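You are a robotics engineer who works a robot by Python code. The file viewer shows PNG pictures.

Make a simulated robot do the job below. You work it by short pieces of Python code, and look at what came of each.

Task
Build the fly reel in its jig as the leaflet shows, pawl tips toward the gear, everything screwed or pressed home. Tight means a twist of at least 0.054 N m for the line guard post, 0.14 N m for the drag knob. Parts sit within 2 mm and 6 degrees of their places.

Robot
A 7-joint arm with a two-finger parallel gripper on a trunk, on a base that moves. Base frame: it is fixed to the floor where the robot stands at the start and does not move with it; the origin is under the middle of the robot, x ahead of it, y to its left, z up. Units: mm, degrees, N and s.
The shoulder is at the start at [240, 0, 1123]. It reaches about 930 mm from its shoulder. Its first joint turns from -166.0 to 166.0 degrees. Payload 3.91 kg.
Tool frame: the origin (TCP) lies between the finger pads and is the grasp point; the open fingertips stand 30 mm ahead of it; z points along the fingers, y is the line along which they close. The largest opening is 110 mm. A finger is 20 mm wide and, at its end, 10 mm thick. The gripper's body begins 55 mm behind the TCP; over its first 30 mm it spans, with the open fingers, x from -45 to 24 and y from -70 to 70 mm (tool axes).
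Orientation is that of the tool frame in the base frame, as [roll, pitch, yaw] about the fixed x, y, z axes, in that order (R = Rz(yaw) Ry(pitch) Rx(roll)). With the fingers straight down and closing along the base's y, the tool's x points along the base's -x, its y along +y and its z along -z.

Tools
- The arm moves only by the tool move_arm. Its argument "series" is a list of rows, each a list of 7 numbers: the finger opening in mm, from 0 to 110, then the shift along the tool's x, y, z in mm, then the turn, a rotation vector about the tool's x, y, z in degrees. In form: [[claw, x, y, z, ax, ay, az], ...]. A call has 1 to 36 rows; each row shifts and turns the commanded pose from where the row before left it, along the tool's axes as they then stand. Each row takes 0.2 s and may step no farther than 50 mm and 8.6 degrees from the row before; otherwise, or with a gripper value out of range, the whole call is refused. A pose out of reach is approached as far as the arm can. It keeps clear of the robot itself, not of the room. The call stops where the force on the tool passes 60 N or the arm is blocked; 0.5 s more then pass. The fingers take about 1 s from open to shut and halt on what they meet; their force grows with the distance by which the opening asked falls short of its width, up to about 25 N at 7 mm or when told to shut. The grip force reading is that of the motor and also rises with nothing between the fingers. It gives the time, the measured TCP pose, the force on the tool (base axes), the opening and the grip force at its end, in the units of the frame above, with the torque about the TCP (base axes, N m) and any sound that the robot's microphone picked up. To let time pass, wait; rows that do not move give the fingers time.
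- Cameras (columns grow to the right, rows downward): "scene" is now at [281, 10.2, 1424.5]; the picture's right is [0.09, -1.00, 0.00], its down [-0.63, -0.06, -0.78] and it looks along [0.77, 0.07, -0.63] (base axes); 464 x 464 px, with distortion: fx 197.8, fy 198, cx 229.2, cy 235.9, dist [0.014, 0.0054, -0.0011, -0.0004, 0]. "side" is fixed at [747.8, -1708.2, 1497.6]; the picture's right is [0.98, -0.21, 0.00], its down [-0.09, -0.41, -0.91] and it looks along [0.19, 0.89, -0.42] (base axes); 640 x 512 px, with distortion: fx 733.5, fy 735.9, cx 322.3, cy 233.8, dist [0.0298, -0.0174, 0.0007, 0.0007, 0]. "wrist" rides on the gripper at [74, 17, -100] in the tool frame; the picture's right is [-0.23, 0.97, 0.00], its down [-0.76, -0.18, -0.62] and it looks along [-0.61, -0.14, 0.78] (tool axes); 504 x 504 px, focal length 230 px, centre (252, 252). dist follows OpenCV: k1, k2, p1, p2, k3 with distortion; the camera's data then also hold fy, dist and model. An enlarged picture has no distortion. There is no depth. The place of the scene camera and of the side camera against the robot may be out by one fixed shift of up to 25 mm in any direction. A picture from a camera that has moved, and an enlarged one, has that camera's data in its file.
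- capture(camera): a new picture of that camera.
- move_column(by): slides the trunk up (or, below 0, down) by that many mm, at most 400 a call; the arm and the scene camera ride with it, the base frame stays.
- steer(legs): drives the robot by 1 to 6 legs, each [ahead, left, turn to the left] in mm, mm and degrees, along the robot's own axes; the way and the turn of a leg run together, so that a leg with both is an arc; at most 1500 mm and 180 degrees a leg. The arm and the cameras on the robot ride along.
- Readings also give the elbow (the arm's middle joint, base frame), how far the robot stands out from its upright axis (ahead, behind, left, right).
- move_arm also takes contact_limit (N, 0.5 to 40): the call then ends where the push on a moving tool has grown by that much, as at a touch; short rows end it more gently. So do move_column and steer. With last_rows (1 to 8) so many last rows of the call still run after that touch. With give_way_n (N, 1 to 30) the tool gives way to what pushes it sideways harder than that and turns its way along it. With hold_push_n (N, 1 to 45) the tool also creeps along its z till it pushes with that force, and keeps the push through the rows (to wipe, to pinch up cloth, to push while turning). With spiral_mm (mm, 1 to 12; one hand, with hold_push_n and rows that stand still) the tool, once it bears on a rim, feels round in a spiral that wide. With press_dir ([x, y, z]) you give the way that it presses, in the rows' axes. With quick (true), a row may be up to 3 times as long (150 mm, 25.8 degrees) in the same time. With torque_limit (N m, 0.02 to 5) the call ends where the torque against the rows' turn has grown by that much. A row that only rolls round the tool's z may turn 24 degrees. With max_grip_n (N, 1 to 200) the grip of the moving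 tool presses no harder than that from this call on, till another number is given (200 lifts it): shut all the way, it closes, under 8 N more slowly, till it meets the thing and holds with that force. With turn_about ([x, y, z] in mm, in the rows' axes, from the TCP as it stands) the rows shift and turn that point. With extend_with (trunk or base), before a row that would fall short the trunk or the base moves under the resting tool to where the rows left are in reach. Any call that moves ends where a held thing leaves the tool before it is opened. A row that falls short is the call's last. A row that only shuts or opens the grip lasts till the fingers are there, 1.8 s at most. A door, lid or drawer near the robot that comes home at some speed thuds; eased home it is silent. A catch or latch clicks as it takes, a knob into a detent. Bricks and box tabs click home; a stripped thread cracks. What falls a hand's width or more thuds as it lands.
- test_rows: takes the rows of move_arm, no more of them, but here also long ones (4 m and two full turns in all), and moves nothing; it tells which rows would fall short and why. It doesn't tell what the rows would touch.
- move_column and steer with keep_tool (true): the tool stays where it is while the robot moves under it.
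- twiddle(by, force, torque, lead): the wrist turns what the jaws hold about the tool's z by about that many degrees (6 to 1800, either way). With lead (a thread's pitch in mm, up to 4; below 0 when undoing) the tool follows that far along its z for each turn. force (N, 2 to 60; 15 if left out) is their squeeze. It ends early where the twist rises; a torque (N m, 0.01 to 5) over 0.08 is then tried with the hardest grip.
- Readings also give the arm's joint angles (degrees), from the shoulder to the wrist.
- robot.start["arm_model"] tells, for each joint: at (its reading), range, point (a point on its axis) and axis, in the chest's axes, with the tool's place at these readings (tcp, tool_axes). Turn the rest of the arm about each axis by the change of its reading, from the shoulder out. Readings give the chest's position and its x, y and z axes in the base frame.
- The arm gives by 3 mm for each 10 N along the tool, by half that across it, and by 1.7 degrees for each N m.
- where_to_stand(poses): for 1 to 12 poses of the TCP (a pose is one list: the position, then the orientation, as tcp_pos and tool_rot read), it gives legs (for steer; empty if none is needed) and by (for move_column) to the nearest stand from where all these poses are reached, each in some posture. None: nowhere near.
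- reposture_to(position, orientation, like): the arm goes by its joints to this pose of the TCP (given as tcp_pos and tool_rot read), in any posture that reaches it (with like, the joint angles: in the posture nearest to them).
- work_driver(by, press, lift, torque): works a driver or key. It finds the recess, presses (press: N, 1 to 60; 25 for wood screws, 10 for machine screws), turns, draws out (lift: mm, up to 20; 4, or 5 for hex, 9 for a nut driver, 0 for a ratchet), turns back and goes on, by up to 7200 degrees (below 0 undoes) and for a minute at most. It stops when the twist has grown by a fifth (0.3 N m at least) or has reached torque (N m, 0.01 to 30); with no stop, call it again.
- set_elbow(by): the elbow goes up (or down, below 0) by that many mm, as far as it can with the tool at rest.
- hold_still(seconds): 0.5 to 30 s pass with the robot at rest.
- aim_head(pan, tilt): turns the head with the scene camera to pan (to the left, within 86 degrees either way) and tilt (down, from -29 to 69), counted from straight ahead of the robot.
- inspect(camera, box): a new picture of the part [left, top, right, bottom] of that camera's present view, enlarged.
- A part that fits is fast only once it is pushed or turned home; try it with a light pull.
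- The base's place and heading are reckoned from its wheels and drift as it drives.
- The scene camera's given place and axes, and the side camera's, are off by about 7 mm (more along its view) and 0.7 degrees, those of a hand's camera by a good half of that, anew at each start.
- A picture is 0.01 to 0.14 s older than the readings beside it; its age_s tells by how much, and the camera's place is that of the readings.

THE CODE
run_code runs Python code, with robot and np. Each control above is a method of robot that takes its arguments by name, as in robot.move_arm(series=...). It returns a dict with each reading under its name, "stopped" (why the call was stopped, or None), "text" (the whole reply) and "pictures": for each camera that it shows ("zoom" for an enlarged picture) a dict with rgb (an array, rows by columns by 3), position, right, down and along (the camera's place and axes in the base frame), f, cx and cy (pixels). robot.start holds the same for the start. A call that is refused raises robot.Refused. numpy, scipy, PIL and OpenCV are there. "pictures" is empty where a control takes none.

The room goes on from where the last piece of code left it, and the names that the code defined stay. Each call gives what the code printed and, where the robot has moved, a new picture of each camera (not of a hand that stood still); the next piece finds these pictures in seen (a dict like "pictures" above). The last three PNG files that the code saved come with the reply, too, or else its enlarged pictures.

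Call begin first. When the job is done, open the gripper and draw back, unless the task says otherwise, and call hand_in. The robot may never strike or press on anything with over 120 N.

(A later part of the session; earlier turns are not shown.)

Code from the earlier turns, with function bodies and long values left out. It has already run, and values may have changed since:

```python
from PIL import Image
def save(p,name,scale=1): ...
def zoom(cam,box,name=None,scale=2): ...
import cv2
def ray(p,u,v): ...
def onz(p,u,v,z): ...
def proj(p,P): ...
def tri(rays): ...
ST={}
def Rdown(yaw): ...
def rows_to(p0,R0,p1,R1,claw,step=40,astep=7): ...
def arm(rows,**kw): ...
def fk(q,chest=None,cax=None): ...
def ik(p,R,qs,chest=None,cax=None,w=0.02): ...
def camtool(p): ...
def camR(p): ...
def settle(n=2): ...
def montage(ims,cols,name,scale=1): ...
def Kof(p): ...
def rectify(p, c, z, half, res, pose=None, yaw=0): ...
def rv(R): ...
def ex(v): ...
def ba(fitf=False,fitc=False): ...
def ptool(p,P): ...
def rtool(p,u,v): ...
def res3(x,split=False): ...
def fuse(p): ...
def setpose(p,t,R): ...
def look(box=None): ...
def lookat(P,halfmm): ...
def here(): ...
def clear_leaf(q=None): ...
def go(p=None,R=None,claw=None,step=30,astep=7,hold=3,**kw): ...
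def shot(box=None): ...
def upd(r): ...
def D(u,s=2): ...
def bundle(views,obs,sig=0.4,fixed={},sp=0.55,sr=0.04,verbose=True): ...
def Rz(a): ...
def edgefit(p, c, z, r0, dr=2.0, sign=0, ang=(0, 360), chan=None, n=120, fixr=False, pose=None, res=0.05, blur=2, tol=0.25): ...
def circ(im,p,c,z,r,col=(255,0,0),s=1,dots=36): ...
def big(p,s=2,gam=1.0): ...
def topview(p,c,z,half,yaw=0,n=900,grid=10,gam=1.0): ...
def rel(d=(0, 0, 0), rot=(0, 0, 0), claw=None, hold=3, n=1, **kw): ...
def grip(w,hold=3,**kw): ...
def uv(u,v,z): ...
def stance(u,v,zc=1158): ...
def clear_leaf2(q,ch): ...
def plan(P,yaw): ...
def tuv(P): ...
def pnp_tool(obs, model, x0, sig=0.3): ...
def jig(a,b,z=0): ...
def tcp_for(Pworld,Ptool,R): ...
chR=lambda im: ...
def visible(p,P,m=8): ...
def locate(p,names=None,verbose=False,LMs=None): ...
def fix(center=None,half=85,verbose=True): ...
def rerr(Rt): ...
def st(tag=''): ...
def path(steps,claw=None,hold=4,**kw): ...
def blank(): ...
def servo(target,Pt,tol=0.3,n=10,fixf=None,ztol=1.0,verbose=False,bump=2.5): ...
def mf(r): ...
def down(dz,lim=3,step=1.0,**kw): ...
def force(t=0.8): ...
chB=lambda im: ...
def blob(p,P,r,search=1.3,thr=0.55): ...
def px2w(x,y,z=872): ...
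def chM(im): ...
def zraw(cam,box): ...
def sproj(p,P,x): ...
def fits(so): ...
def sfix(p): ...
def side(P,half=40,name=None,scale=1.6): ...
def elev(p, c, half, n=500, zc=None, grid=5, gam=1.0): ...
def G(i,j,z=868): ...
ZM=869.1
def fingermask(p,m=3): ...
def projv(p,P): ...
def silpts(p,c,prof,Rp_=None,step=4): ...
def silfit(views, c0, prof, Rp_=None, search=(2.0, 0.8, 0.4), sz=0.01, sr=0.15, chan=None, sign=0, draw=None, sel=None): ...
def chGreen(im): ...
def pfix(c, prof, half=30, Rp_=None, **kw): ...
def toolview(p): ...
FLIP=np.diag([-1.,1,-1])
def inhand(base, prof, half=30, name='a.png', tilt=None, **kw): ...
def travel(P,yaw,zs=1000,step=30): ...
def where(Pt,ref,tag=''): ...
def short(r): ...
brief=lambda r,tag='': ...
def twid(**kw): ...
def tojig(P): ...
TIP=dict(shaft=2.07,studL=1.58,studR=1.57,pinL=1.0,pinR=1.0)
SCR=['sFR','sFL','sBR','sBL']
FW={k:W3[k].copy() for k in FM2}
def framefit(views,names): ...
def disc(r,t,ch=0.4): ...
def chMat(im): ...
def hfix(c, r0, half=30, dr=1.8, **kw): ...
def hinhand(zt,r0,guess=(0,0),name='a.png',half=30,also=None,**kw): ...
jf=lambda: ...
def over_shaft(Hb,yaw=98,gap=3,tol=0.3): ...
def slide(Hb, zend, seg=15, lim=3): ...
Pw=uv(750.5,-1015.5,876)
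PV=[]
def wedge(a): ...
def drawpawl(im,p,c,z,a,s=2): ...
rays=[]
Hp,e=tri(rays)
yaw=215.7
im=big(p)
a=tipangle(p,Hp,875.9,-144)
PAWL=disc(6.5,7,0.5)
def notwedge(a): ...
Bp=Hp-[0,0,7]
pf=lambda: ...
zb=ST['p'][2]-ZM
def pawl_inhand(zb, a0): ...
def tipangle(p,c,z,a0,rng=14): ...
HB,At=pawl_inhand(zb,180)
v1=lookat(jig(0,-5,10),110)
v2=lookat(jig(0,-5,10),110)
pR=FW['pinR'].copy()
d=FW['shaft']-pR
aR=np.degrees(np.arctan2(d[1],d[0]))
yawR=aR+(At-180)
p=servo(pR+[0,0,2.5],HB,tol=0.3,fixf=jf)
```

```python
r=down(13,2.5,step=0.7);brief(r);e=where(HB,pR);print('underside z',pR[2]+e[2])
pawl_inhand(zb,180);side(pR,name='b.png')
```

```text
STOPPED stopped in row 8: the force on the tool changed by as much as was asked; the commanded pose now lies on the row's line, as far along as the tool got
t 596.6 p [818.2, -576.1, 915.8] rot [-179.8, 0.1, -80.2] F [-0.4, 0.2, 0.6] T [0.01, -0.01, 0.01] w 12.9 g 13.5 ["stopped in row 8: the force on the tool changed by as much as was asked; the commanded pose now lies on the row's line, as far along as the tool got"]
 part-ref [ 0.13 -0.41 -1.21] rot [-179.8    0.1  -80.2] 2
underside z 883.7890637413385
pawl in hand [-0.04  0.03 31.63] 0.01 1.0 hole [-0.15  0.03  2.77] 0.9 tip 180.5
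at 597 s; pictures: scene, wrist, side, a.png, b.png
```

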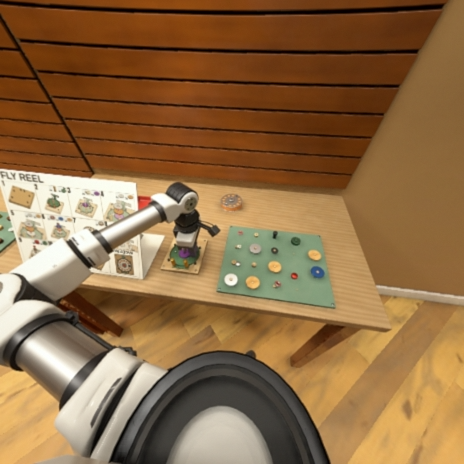

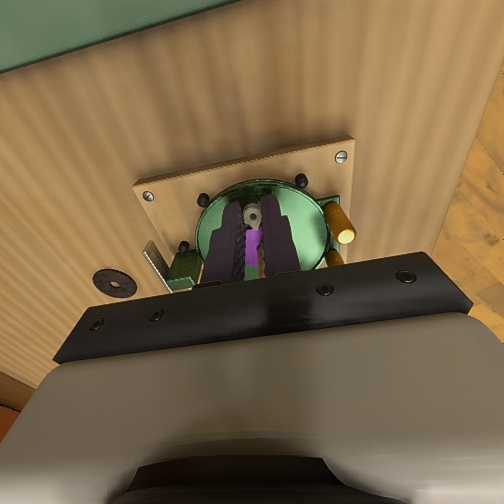

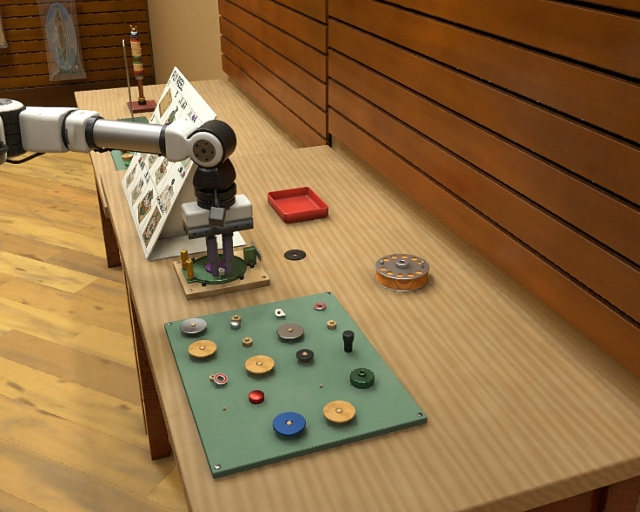

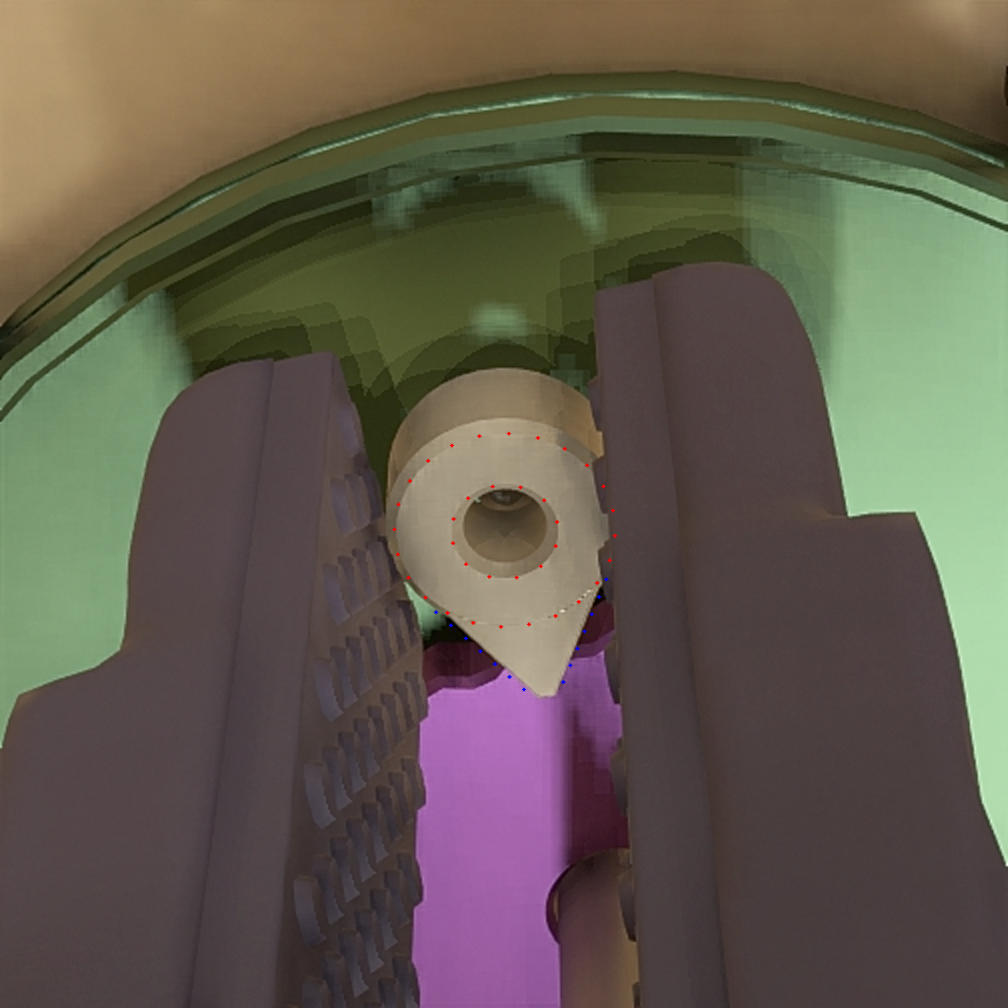

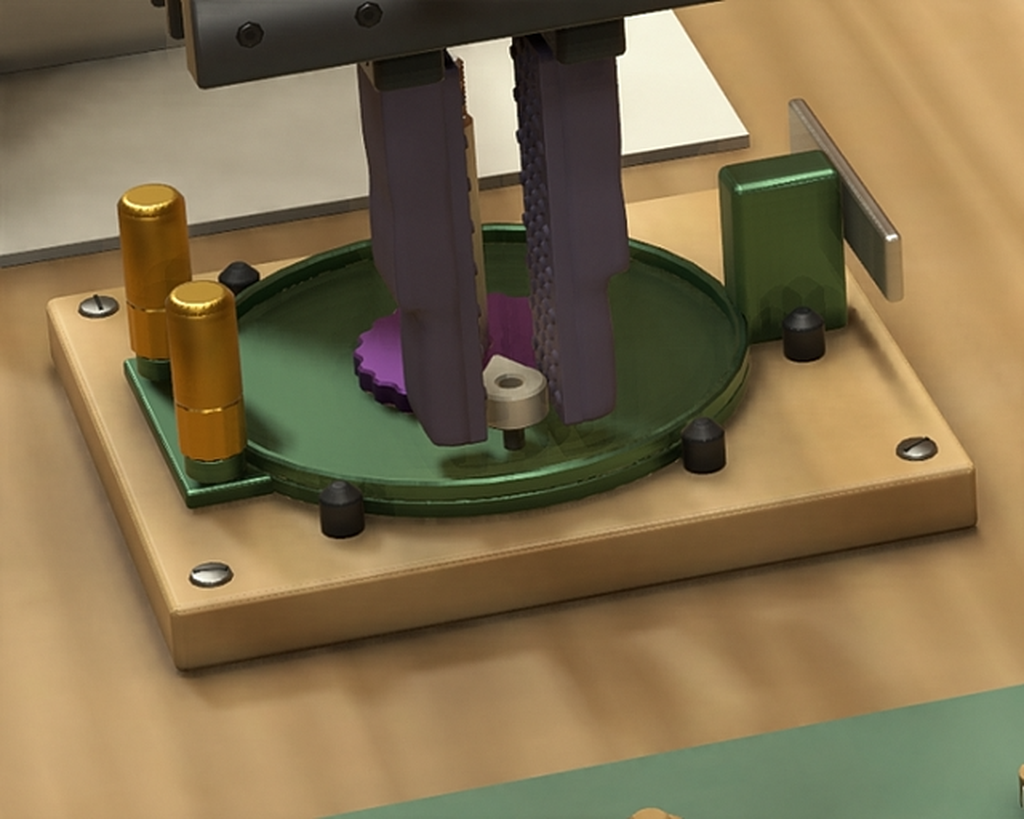

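```python
r=path([(0,0,0)]*10,hold=0,hold_push_n=4,give_way_n=1);brief(r);e=where(HB,pR);print('underside z',pR[2]+e[2],force())
pawl_inhand(zb,180);side(pR,name='b.png')
```

```text
t 598.8 p [818.4, -575.3, 907.8] rot [-179.8, 0.0, -80.2] F [-1.0, 0.2, 3.7] T [-0.03, 0.0, -0.01] w 12.9 g 13.9 ['mean force: [0.08, 0.05, 1.78]']
 part-ref [ 0.16 -0.13 -7.89] rot [-179.8    0.   -80.2] 2
underside z 877.1071330733611 [-0.48 -0.35  4.84]
pawl in hand [-0.04  0.04 31.63] 0.01 1.0 hole [0.01 0.05 2.89] 0.95 tip 180.3
at 600 s; pictures: scene, wrist, side, a.png, b.png
```

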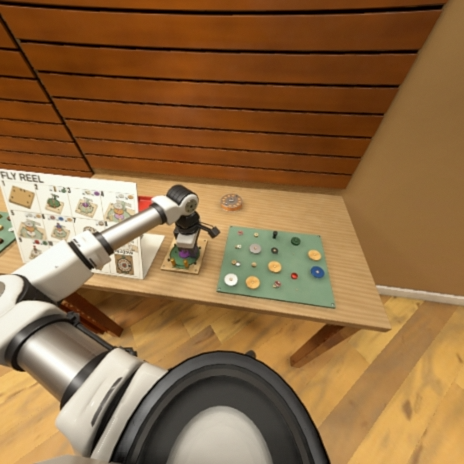

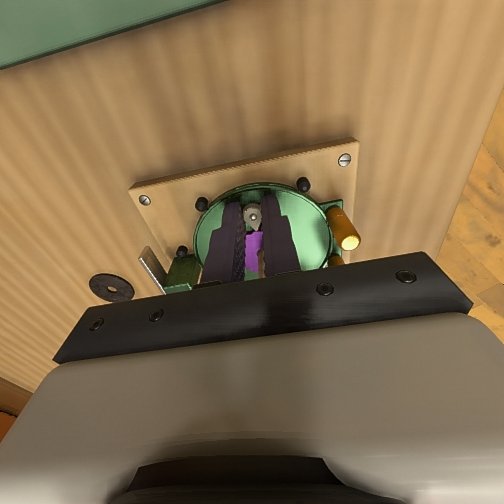

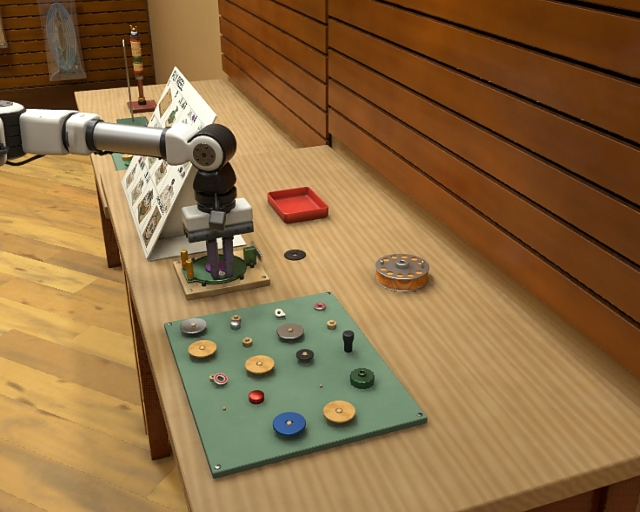

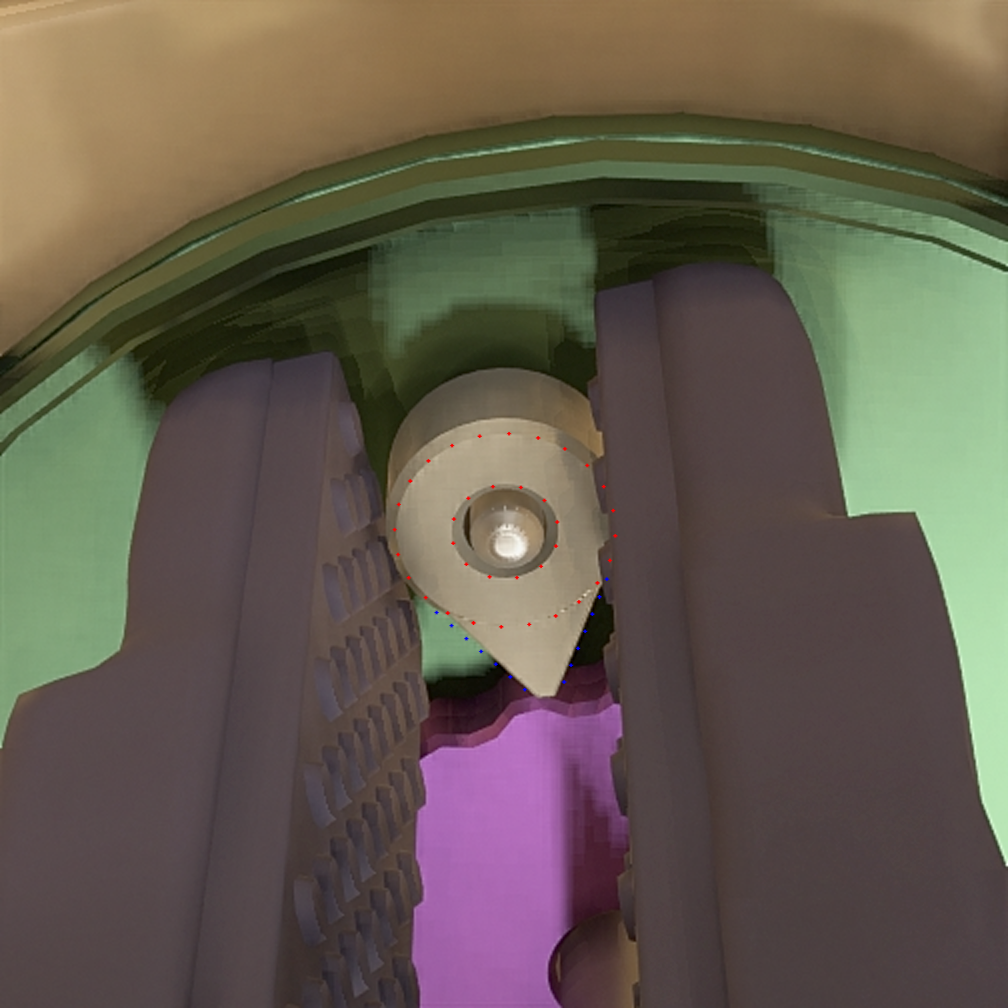

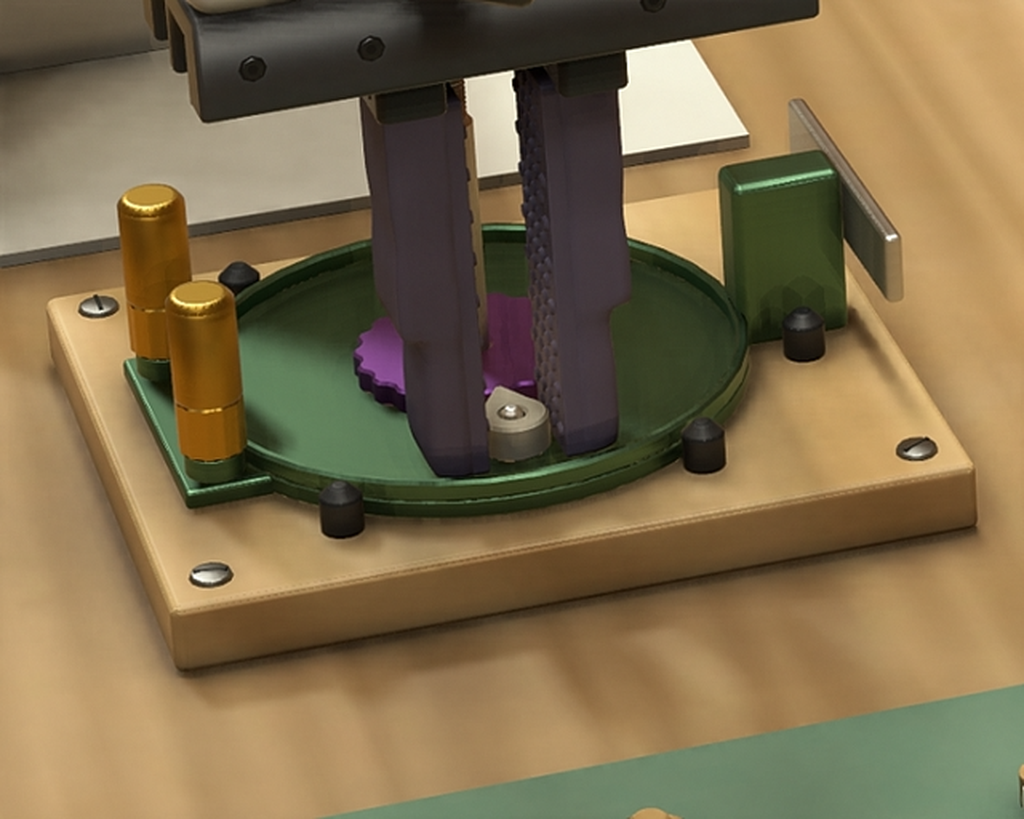

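```python
path([(0,0,1.2)]);brief(grip(18));path([(0,0,2)]*5+[(0,0,8)]*9)
def check_pawls(p,names):
    locate(p,SCR);im=big(p)
    for k in names:
        c=FW[k].copy();c[2]=884.2;d=FW['shaft']-c;a0=np.degrees(np.arctan2(d[1],d[0]))
        x,qf=edgefit(p,c,884.2,6.2,0.8,fixr=True);c[:2]=x[:2]
        a=tipangle(p,c,884.0,a0);print(k,'off',(c-FW[k])[:2].round(2),round(qf,2),'tip vs gear',round(a-a0,1));drawpawl(im,p,c,884.2,a)
    return im
grip(60)
v1=lookat(jig(0,-5,10),110);framefit([v1],['shaft','pinL'])
p=lookat(FW['pinR'],30);locate(p,SCR);setpose(p,v1['t'],v1['R']);p['raw']=(v1['t'],v1['R']);Image.fromarray(check_pawls(p,['pinR'])).save('a.png')
Pq=uv(784,-834.5,876)
travel(Pq,98);grip(50)
QV=[]
for d,y in (((0,0,58),98),((0,0,58),20),((0,0,58),170),((0,0,58),240)):
    go(Pq+d,Rdown(y),step=10,astep=8);QV.append(lookat(Pq,20))
go(Pq+[0,0,110],Rdown(150),step=10,astep=8)
montage([big(p,1,0.8)[102:402,102:402] for p in QV],2,'b.png',2.4)
QS=side(Pq);Image.fromarray(elev(QS,Pq,18,800)).save('c.png')
```

```text
t 602.1 p [818.4, -575.3, 907.9] rot [-179.8, 0.0, -80.2] F [0.7, 0.0, 0.4] T [0.0, -0.02, -0.01] w 17.7 g 0.1 ['mean force: [0.08, 0.07, 0.12]']
frame [ 811.769 -542.864    9.256] moved [-0.14  0.32  0.07] ['shaft', 'pinL'] rms 0.002
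pinR off [ 0.1  -1.06] 0.89 tip vs gear -2.1
at 626 s; pictures: scene, wrist, side, a.png, b.png, c.png
```

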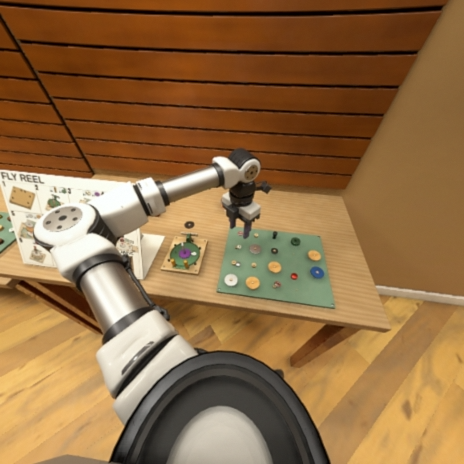

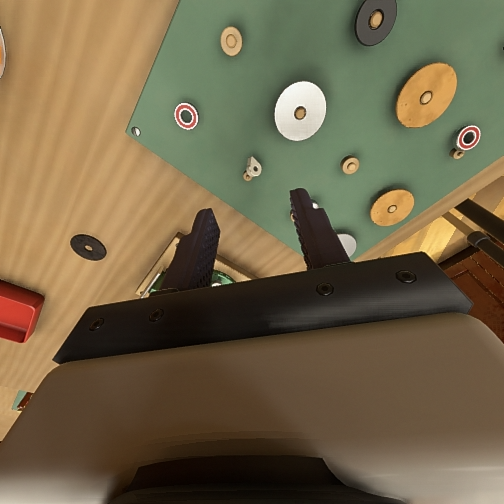

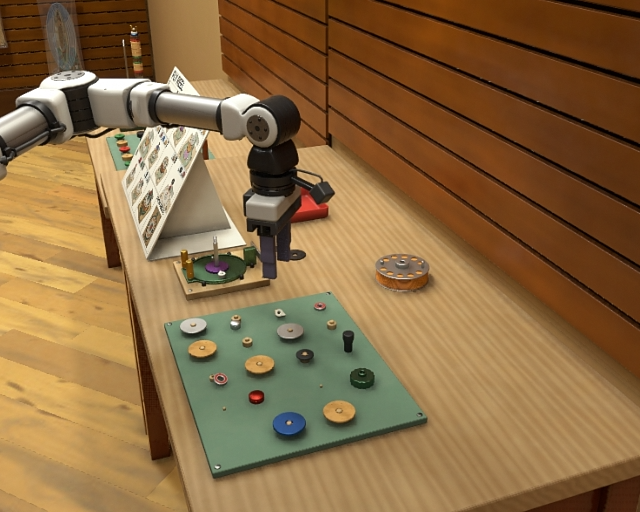

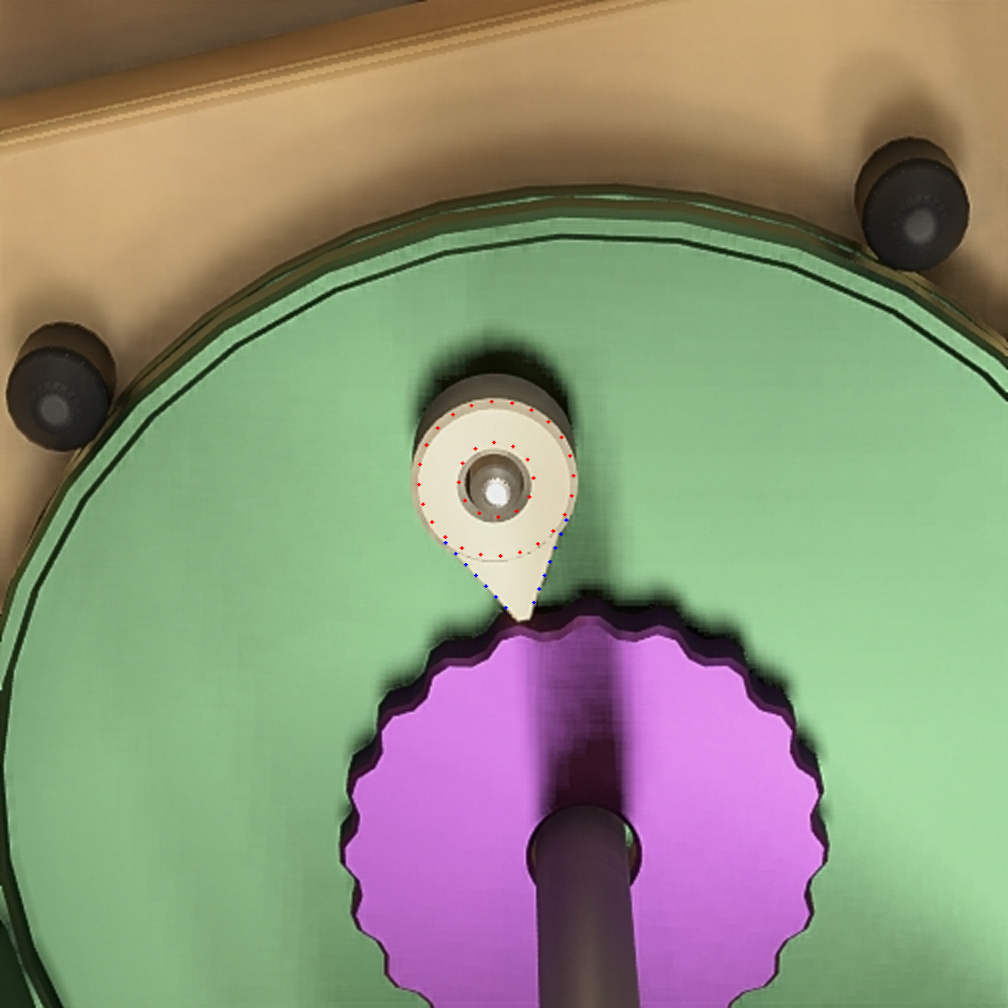

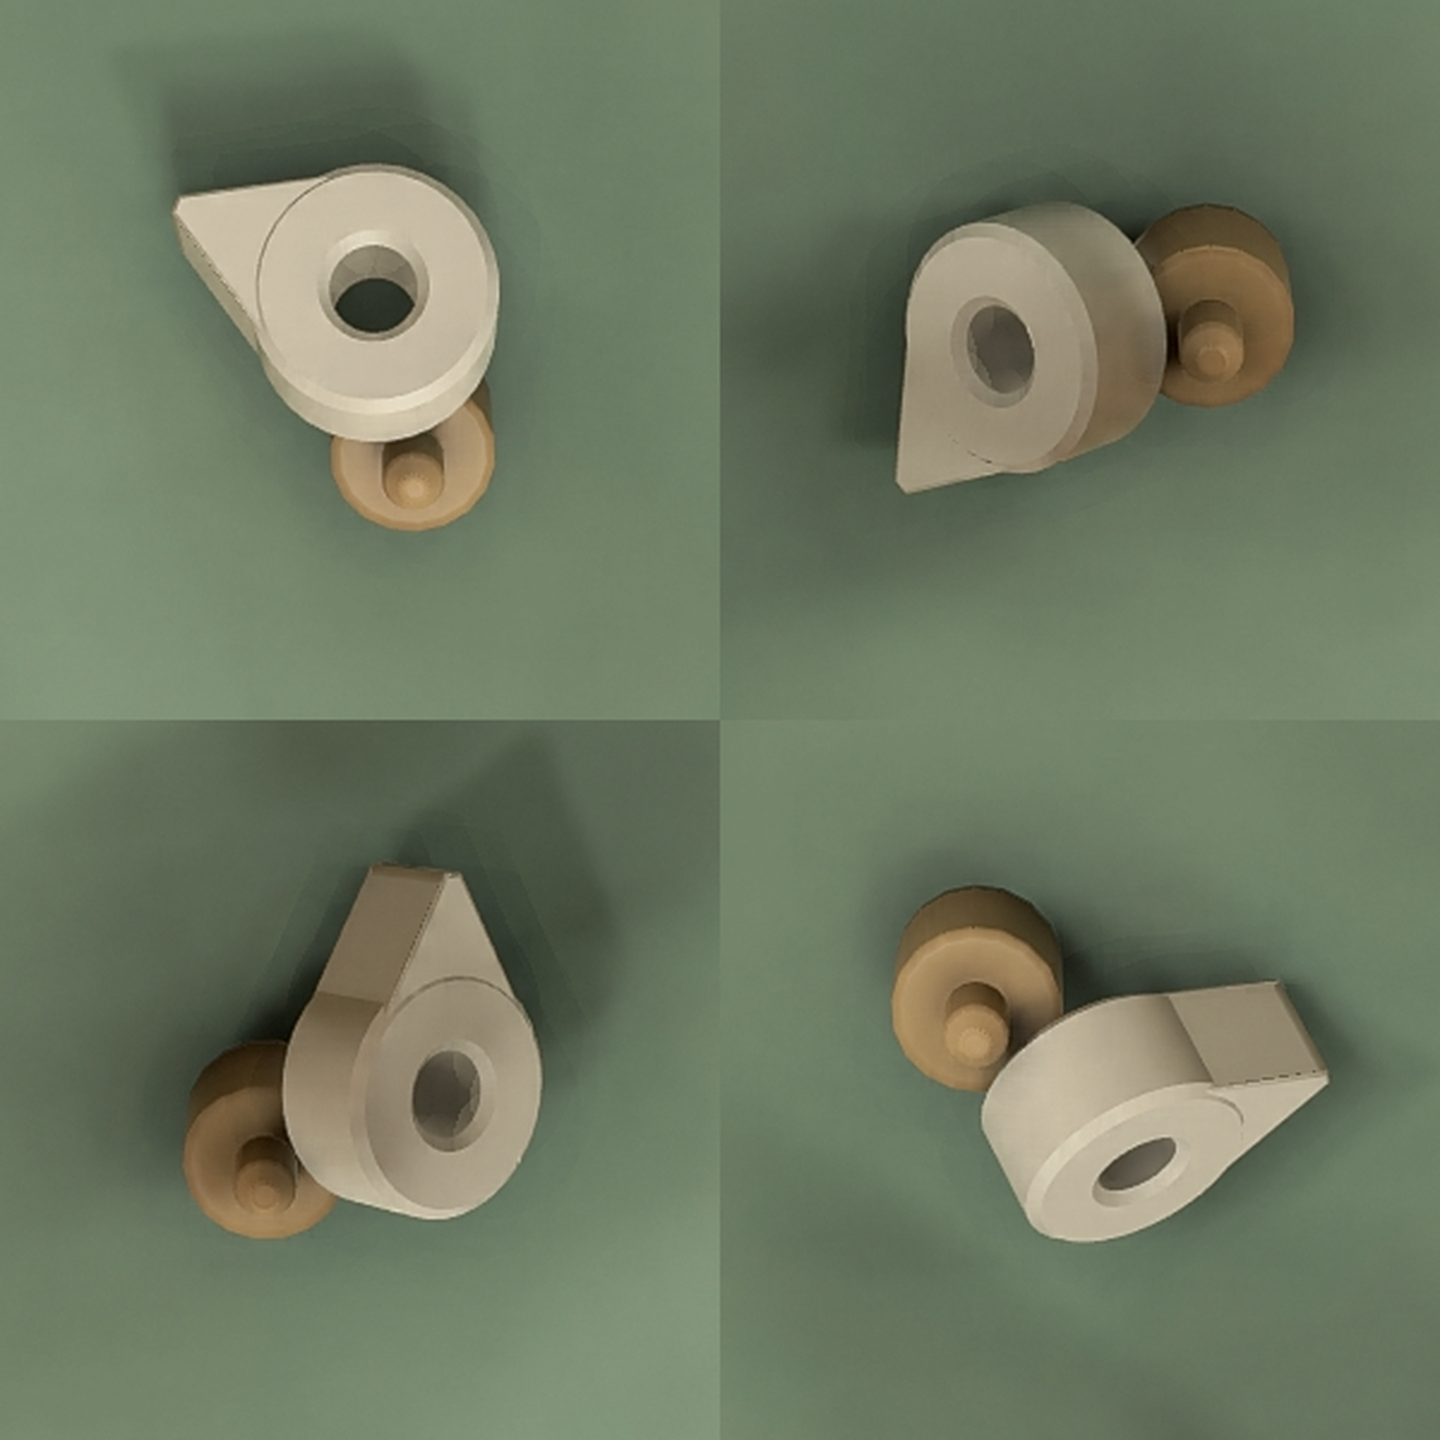

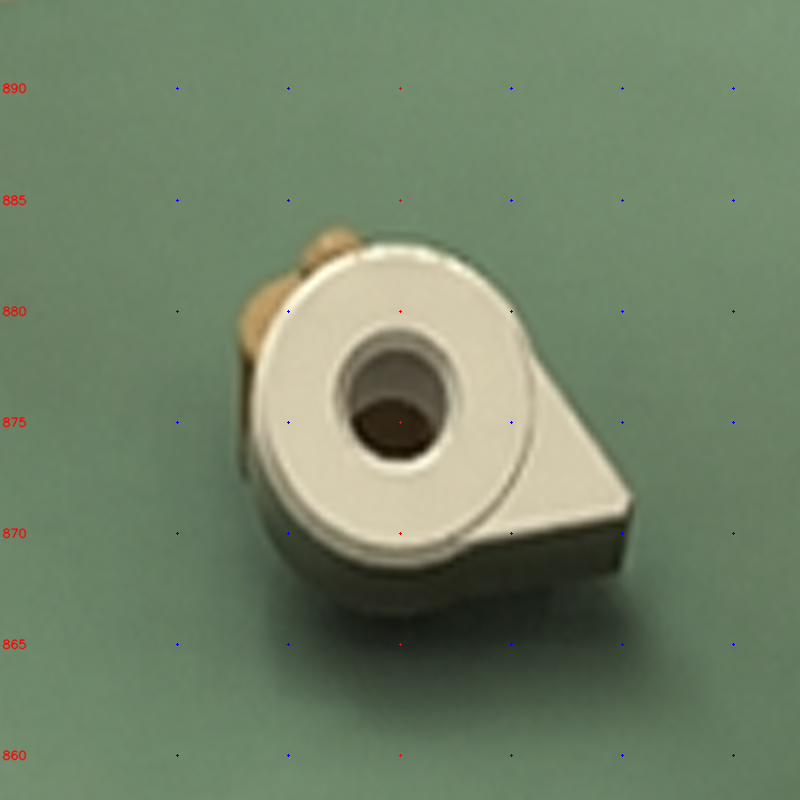

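```python
def M2(u): return np.array(u)/2.4+102-0.5
oq=dict(hole={0:(374,285),1:(272,351),2:(453,376),3:(421,447)},tip={0:(178,204),1:(182,487),2:(452,154),3:(607,358)},peg={0:(412,488),1:(491,360),2:(263,476),3:(249,324)},tipb={2:(378,145),3:(558,262)})
Q=bundle(QV,{k:{i:M2(u) for i,u in v.items()} for k,v in oq.items()},sig=0.6)
for k,v in Q.items(): print(k,v,tuv(v))
ax=Q['tip']-Q['tipb'];print(np.linalg.norm(ax));ax/=np.linalg.norm(ax);print(tuv(ax),np.degrees(np.arccos(ax[2])),np.degrees(np.arctan2(ax[1],ax[0])))
td=Q['tip']-Q['hole'];print(tuv(td),np.linalg.norm(td),td@ax)
print('centre',tuv(Q['hole']-3.5*ax))
```

```text
rms px 0.5003341641265194 max 1.1505781225372402 pose corr [[0.2, 0.2, 0.5], [-0.0, -0.1, 0.2], [0.5, -0.2, -0.3], [-0.7, 0.1, -0.4]]
hole [ 895.271 -717.405  878.475] [ 782.332 -839.128  878.475]
tip [ 905.123 -721.445  875.531] [ 791.497 -844.548  875.531]
peg [ 894.076 -706.005  879.087] [ 782.795 -827.675  879.087]
tipb [ 905.486 -717.448  870.772] [ 792.434 -840.646  870.772]
6.225351909903175
[-0.151 -0.627  0.764] 40.142171088006044 -95.2002558306451
[ 9.165 -5.42  -2.944] 11.047294374702819 -0.2320720919280442
centre [ 782.859 -836.934  875.799]
at 626 s; pictures: none, as the robot has not moved
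```

```python
def frame_from(ax,xd):
    x=np.array(xd,float)-ax*(np.array(xd)@ax);x/=np.linalg.norm(x);return np.c_[x,np.cross(ax,x),ax]
Rq=frame_from(ax,td);Bq=Q['hole']-7*ax;Cq=Q['hole']-3.5*ax
yq=84.8;e1=Rz(yq-90)[:,0];e2=Rz(yq)[:,0]
Tq=Cq+1.85*e1-7*e2;Tq[2]=901.6
go(Tq+[0,0,50],Rdown(yq),step=10,claw=27)
go(Tq+[0,0,18],Rdown(yq),step=6)
def qf_():
    p=lookat(Cq,20);dr=[];cc,sw,qf=silfit(p,Bq,PAWL,Rq,sel=notwedge(0),draw=dr);setpose(p,p['t']+(Bq-cc),p['R']);p['res']=(sw,qf);ST['p']=p['t'].copy();p['dr']=dr[0];return p
p=servo(Tq+[0,0,16],[0,0,0],tol=0.6,fixf=qf_)
r=go(Tq+[0,0,1],Rdown(yq),step=3,contact_limit=2)
p=servo(Tq,[0,0,0],tol=0.6,ztol=0.8,fixf=qf_)
Image.fromarray(p['dr']).save('a.png');side(Cq,name='b.png')
```

```text
servo 3 err [ 0.22  0.11 -0.77] rot [179.72  -0.04 -95.  ] (-0.06, 0.99)
servo 1 err [-0.48 -0.08 -0.14] rot [-179.9     0.08  -95.52] (-0.06, 1.0)
at 637 s; pictures: scene, wrist, side, a.png, b.png
```

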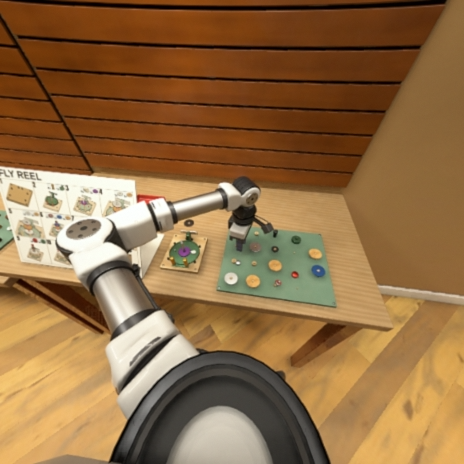

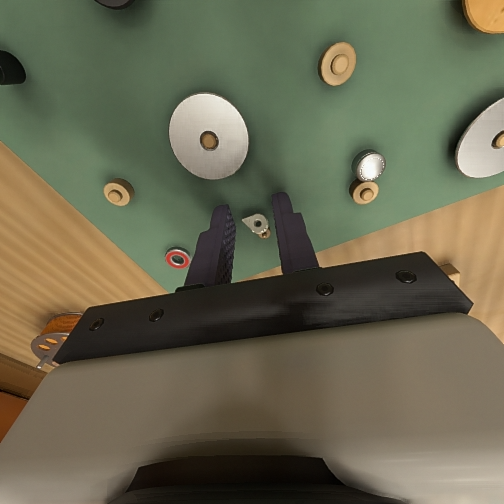

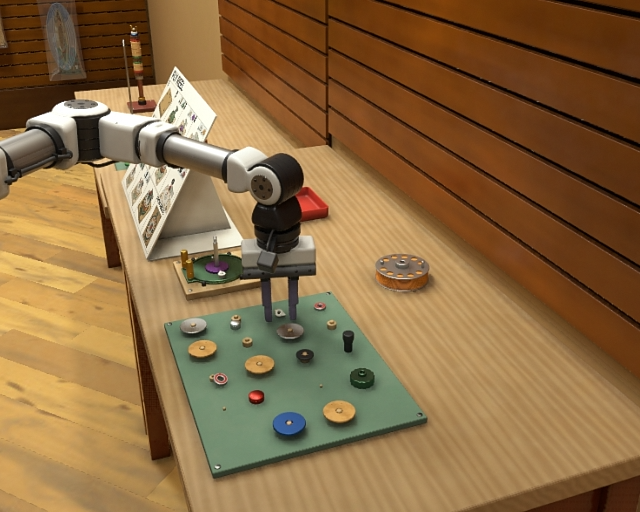

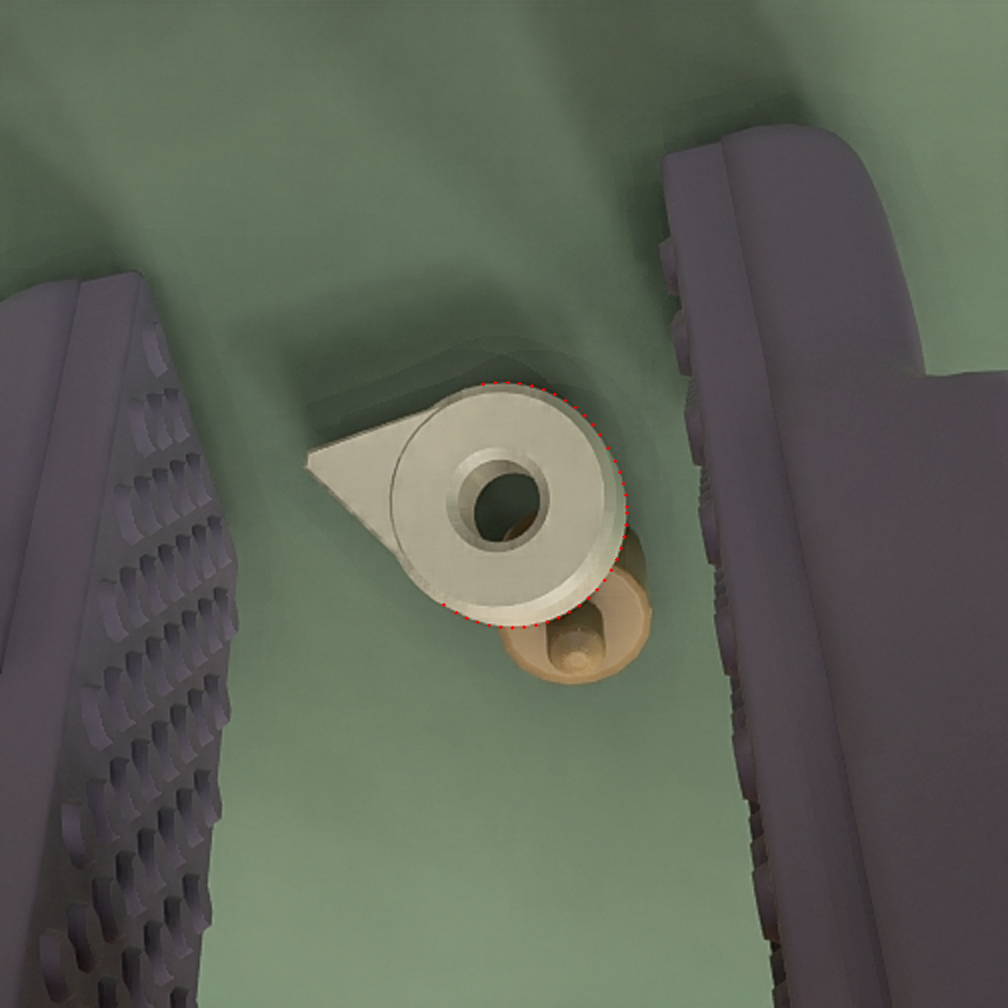

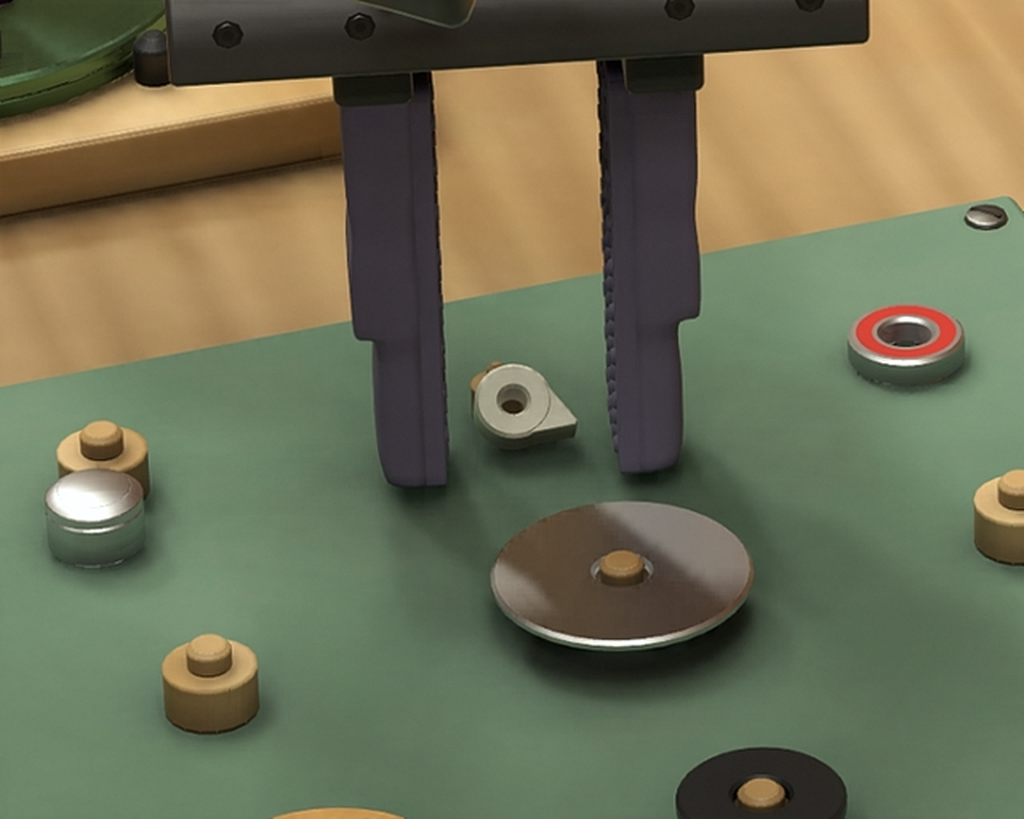

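```python
brief(grip(21));brief(grip(0,max_grip_n=4));brief(grip(0,max_grip_n=7))
z0=ST['p'][2]
path([(0,-1.5,1.5)]*2+[(0,0,3)]*4)
save(lookat(ST['p']-[0,0,27],20),'a.png',2);side(ST['p']-[0,0,25],name='b.png')
```

```text
t 638.8 p [897.8, -721.4, 902.3] rot [-179.9, 0.1, -95.5] F [-0.3, -0.1, 0.5] T [-0.05, -0.02, 0.0] w 21.1 g 0.1 ['mean force: [0.1, -0.01, -0.01]']
t 640.6 p [897.8, -721.4, 902.3] rot [-179.9, 0.1, -95.5] F [1.0, 0.4, -0.2] T [-0.02, 0.02, -0.02] w 16.6 g 3.2 ['mean force: [-0.04, -0.22, -0.18]']
t 641.5 p [897.8, -721.4, 902.3] rot [-179.9, 0.1, -95.5] F [0.2, 0.0, -0.6] T [-0.02, 0.02, -0.01] w 16.4 g 6.7 ['mean force: [-0.12, -0.13, 0.16]']
at 644 s; pictures: scene, wrist, side, a.png, b.png
```

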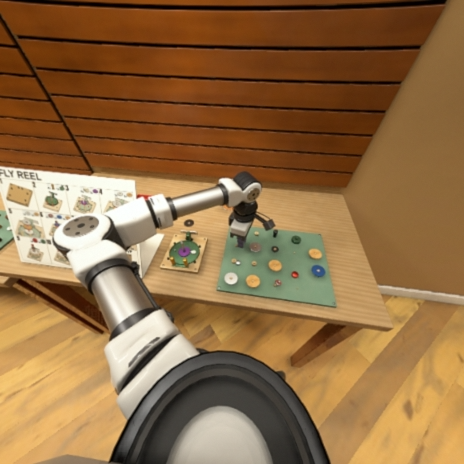

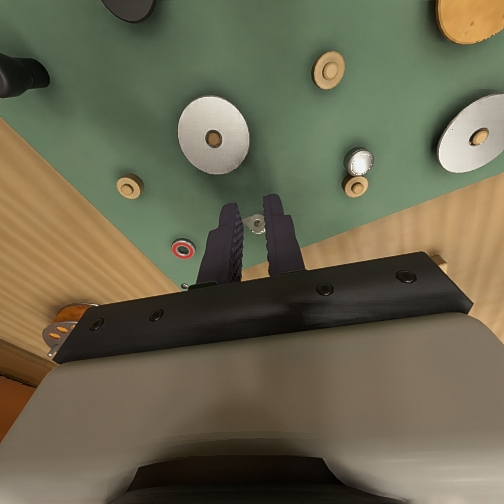

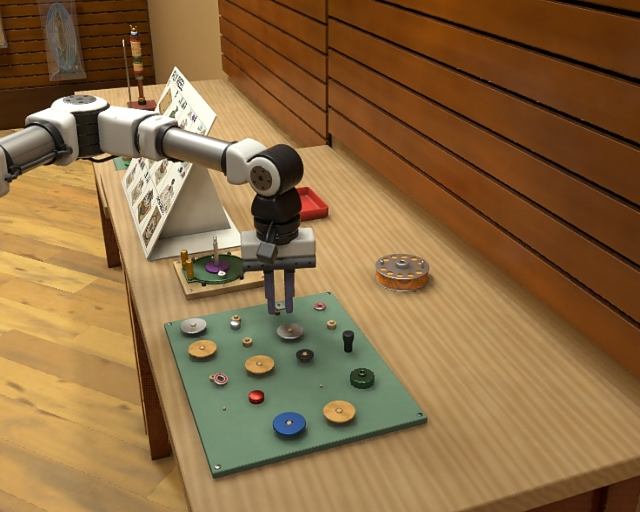

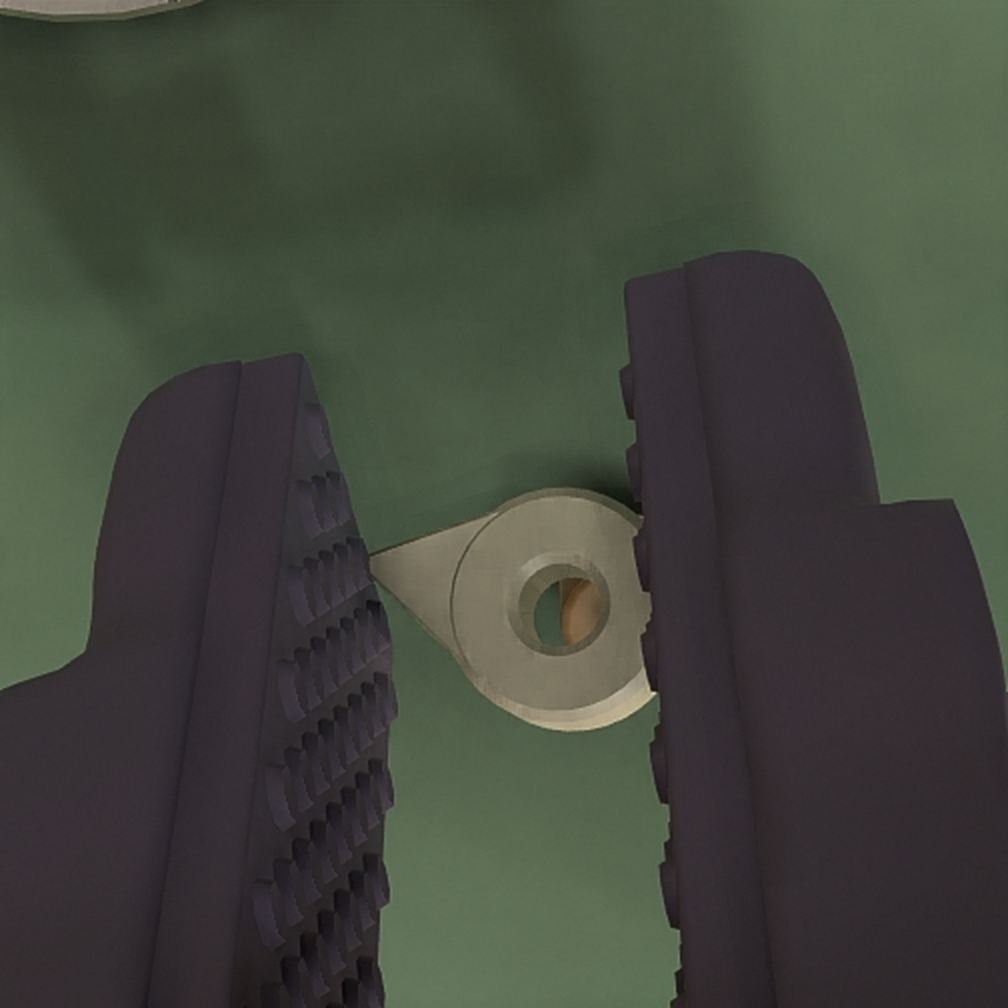

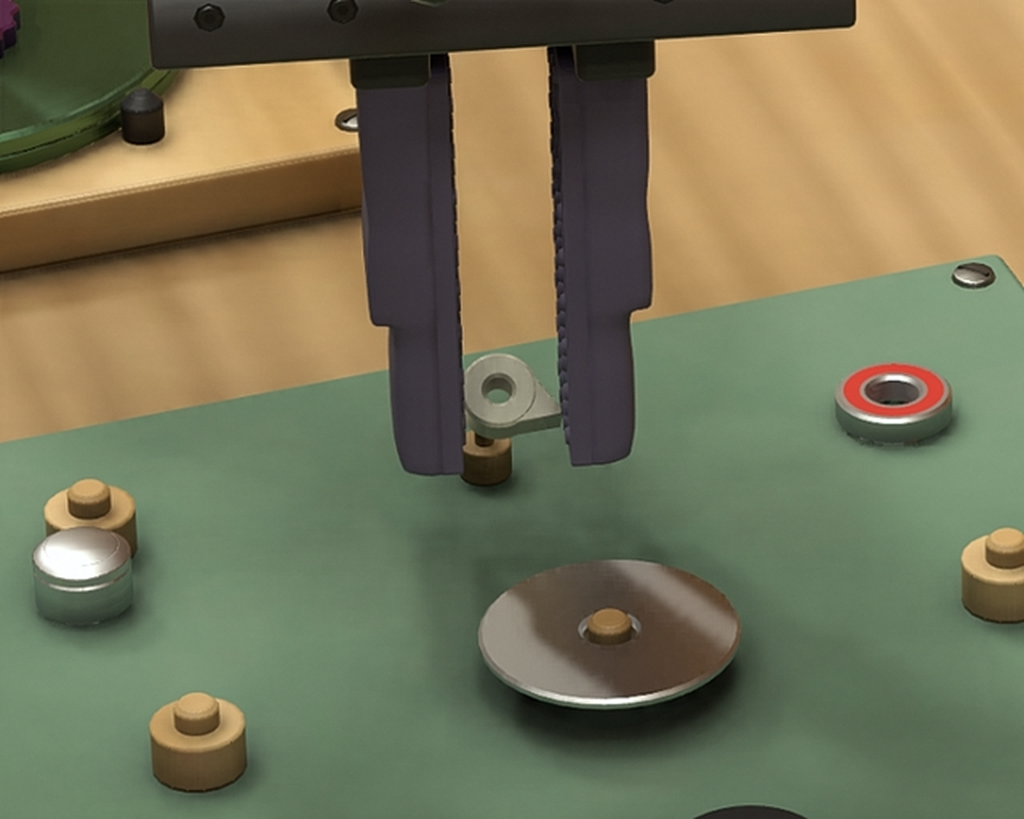

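```python
Pt=Rdown(yq).T@(Cq-Tq)   # pawl centre in the tool
Rt=ex(np.radians(-27)*e1)@Rdown(yq)
spot=uv(817,-852,ZM+22)
go(spot+[0,0,8]-Rdown(yq)@Pt,Rdown(yq),step=8)
print(plan(spot-Rt@Pt,yq))
go(spot-Rt@Pt,Rt,step=5,astep=3);print(clear_leaf())
r=down(22,1.5,step=0.8);brief(r);print((ST['p']+ST['R']@Pt)[2]-ZM)
side(spot-[0,0,15],name='c.png')
brief(grip(24));path([(0,0,2)]*4+[(0,0,6)]*5)
Pw2=np.r_[spot[:2],876.1]
go(Pw2+[0,0,55],Rdown(135),step=8,astep=5)
p=lookat(Pw2,20);Image.fromarray(topview(p,Pw2,876.1,20,0,800,5)).save('a.png');side(Pw2,name='b.png')
```

```text
(array([-52.,  90.,  93., 101.,  91.,  87.,  55.]), np.float64(0.0), [201, 176, 303, 381])
[192, 134, 223, 323]
STOPPED stopped in row 22: the force on the tool changed by as much as was asked; the commanded pose now lies on the row's line, as far along as the tool got
t 653.0 p [935.1, -720.7, 901.4] rot [-180.0, -26.9, -95.1] F [0.4, 0.3, 0.4] T [0.02, -0.02, -0.01] w 16.4 g 7.2 ["stopped in row 22: the force on the tool changed by as much as was asked; the commanded pose now lies on the row's line, as far along as the tool got"]
5.209073064957579
t 654.1 p [935.1, -720.7, 901.4] rot [-180.0, -26.9, -95.1] F [0.2, -0.1, -0.3] T [0.0, -0.04, 0.01] w 24.3 g 0.1 ['mean force: [-0.14, -0.06, -0.11]']
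at 660 s; pictures: scene, wrist, side, c.png, a.png, b.png
```

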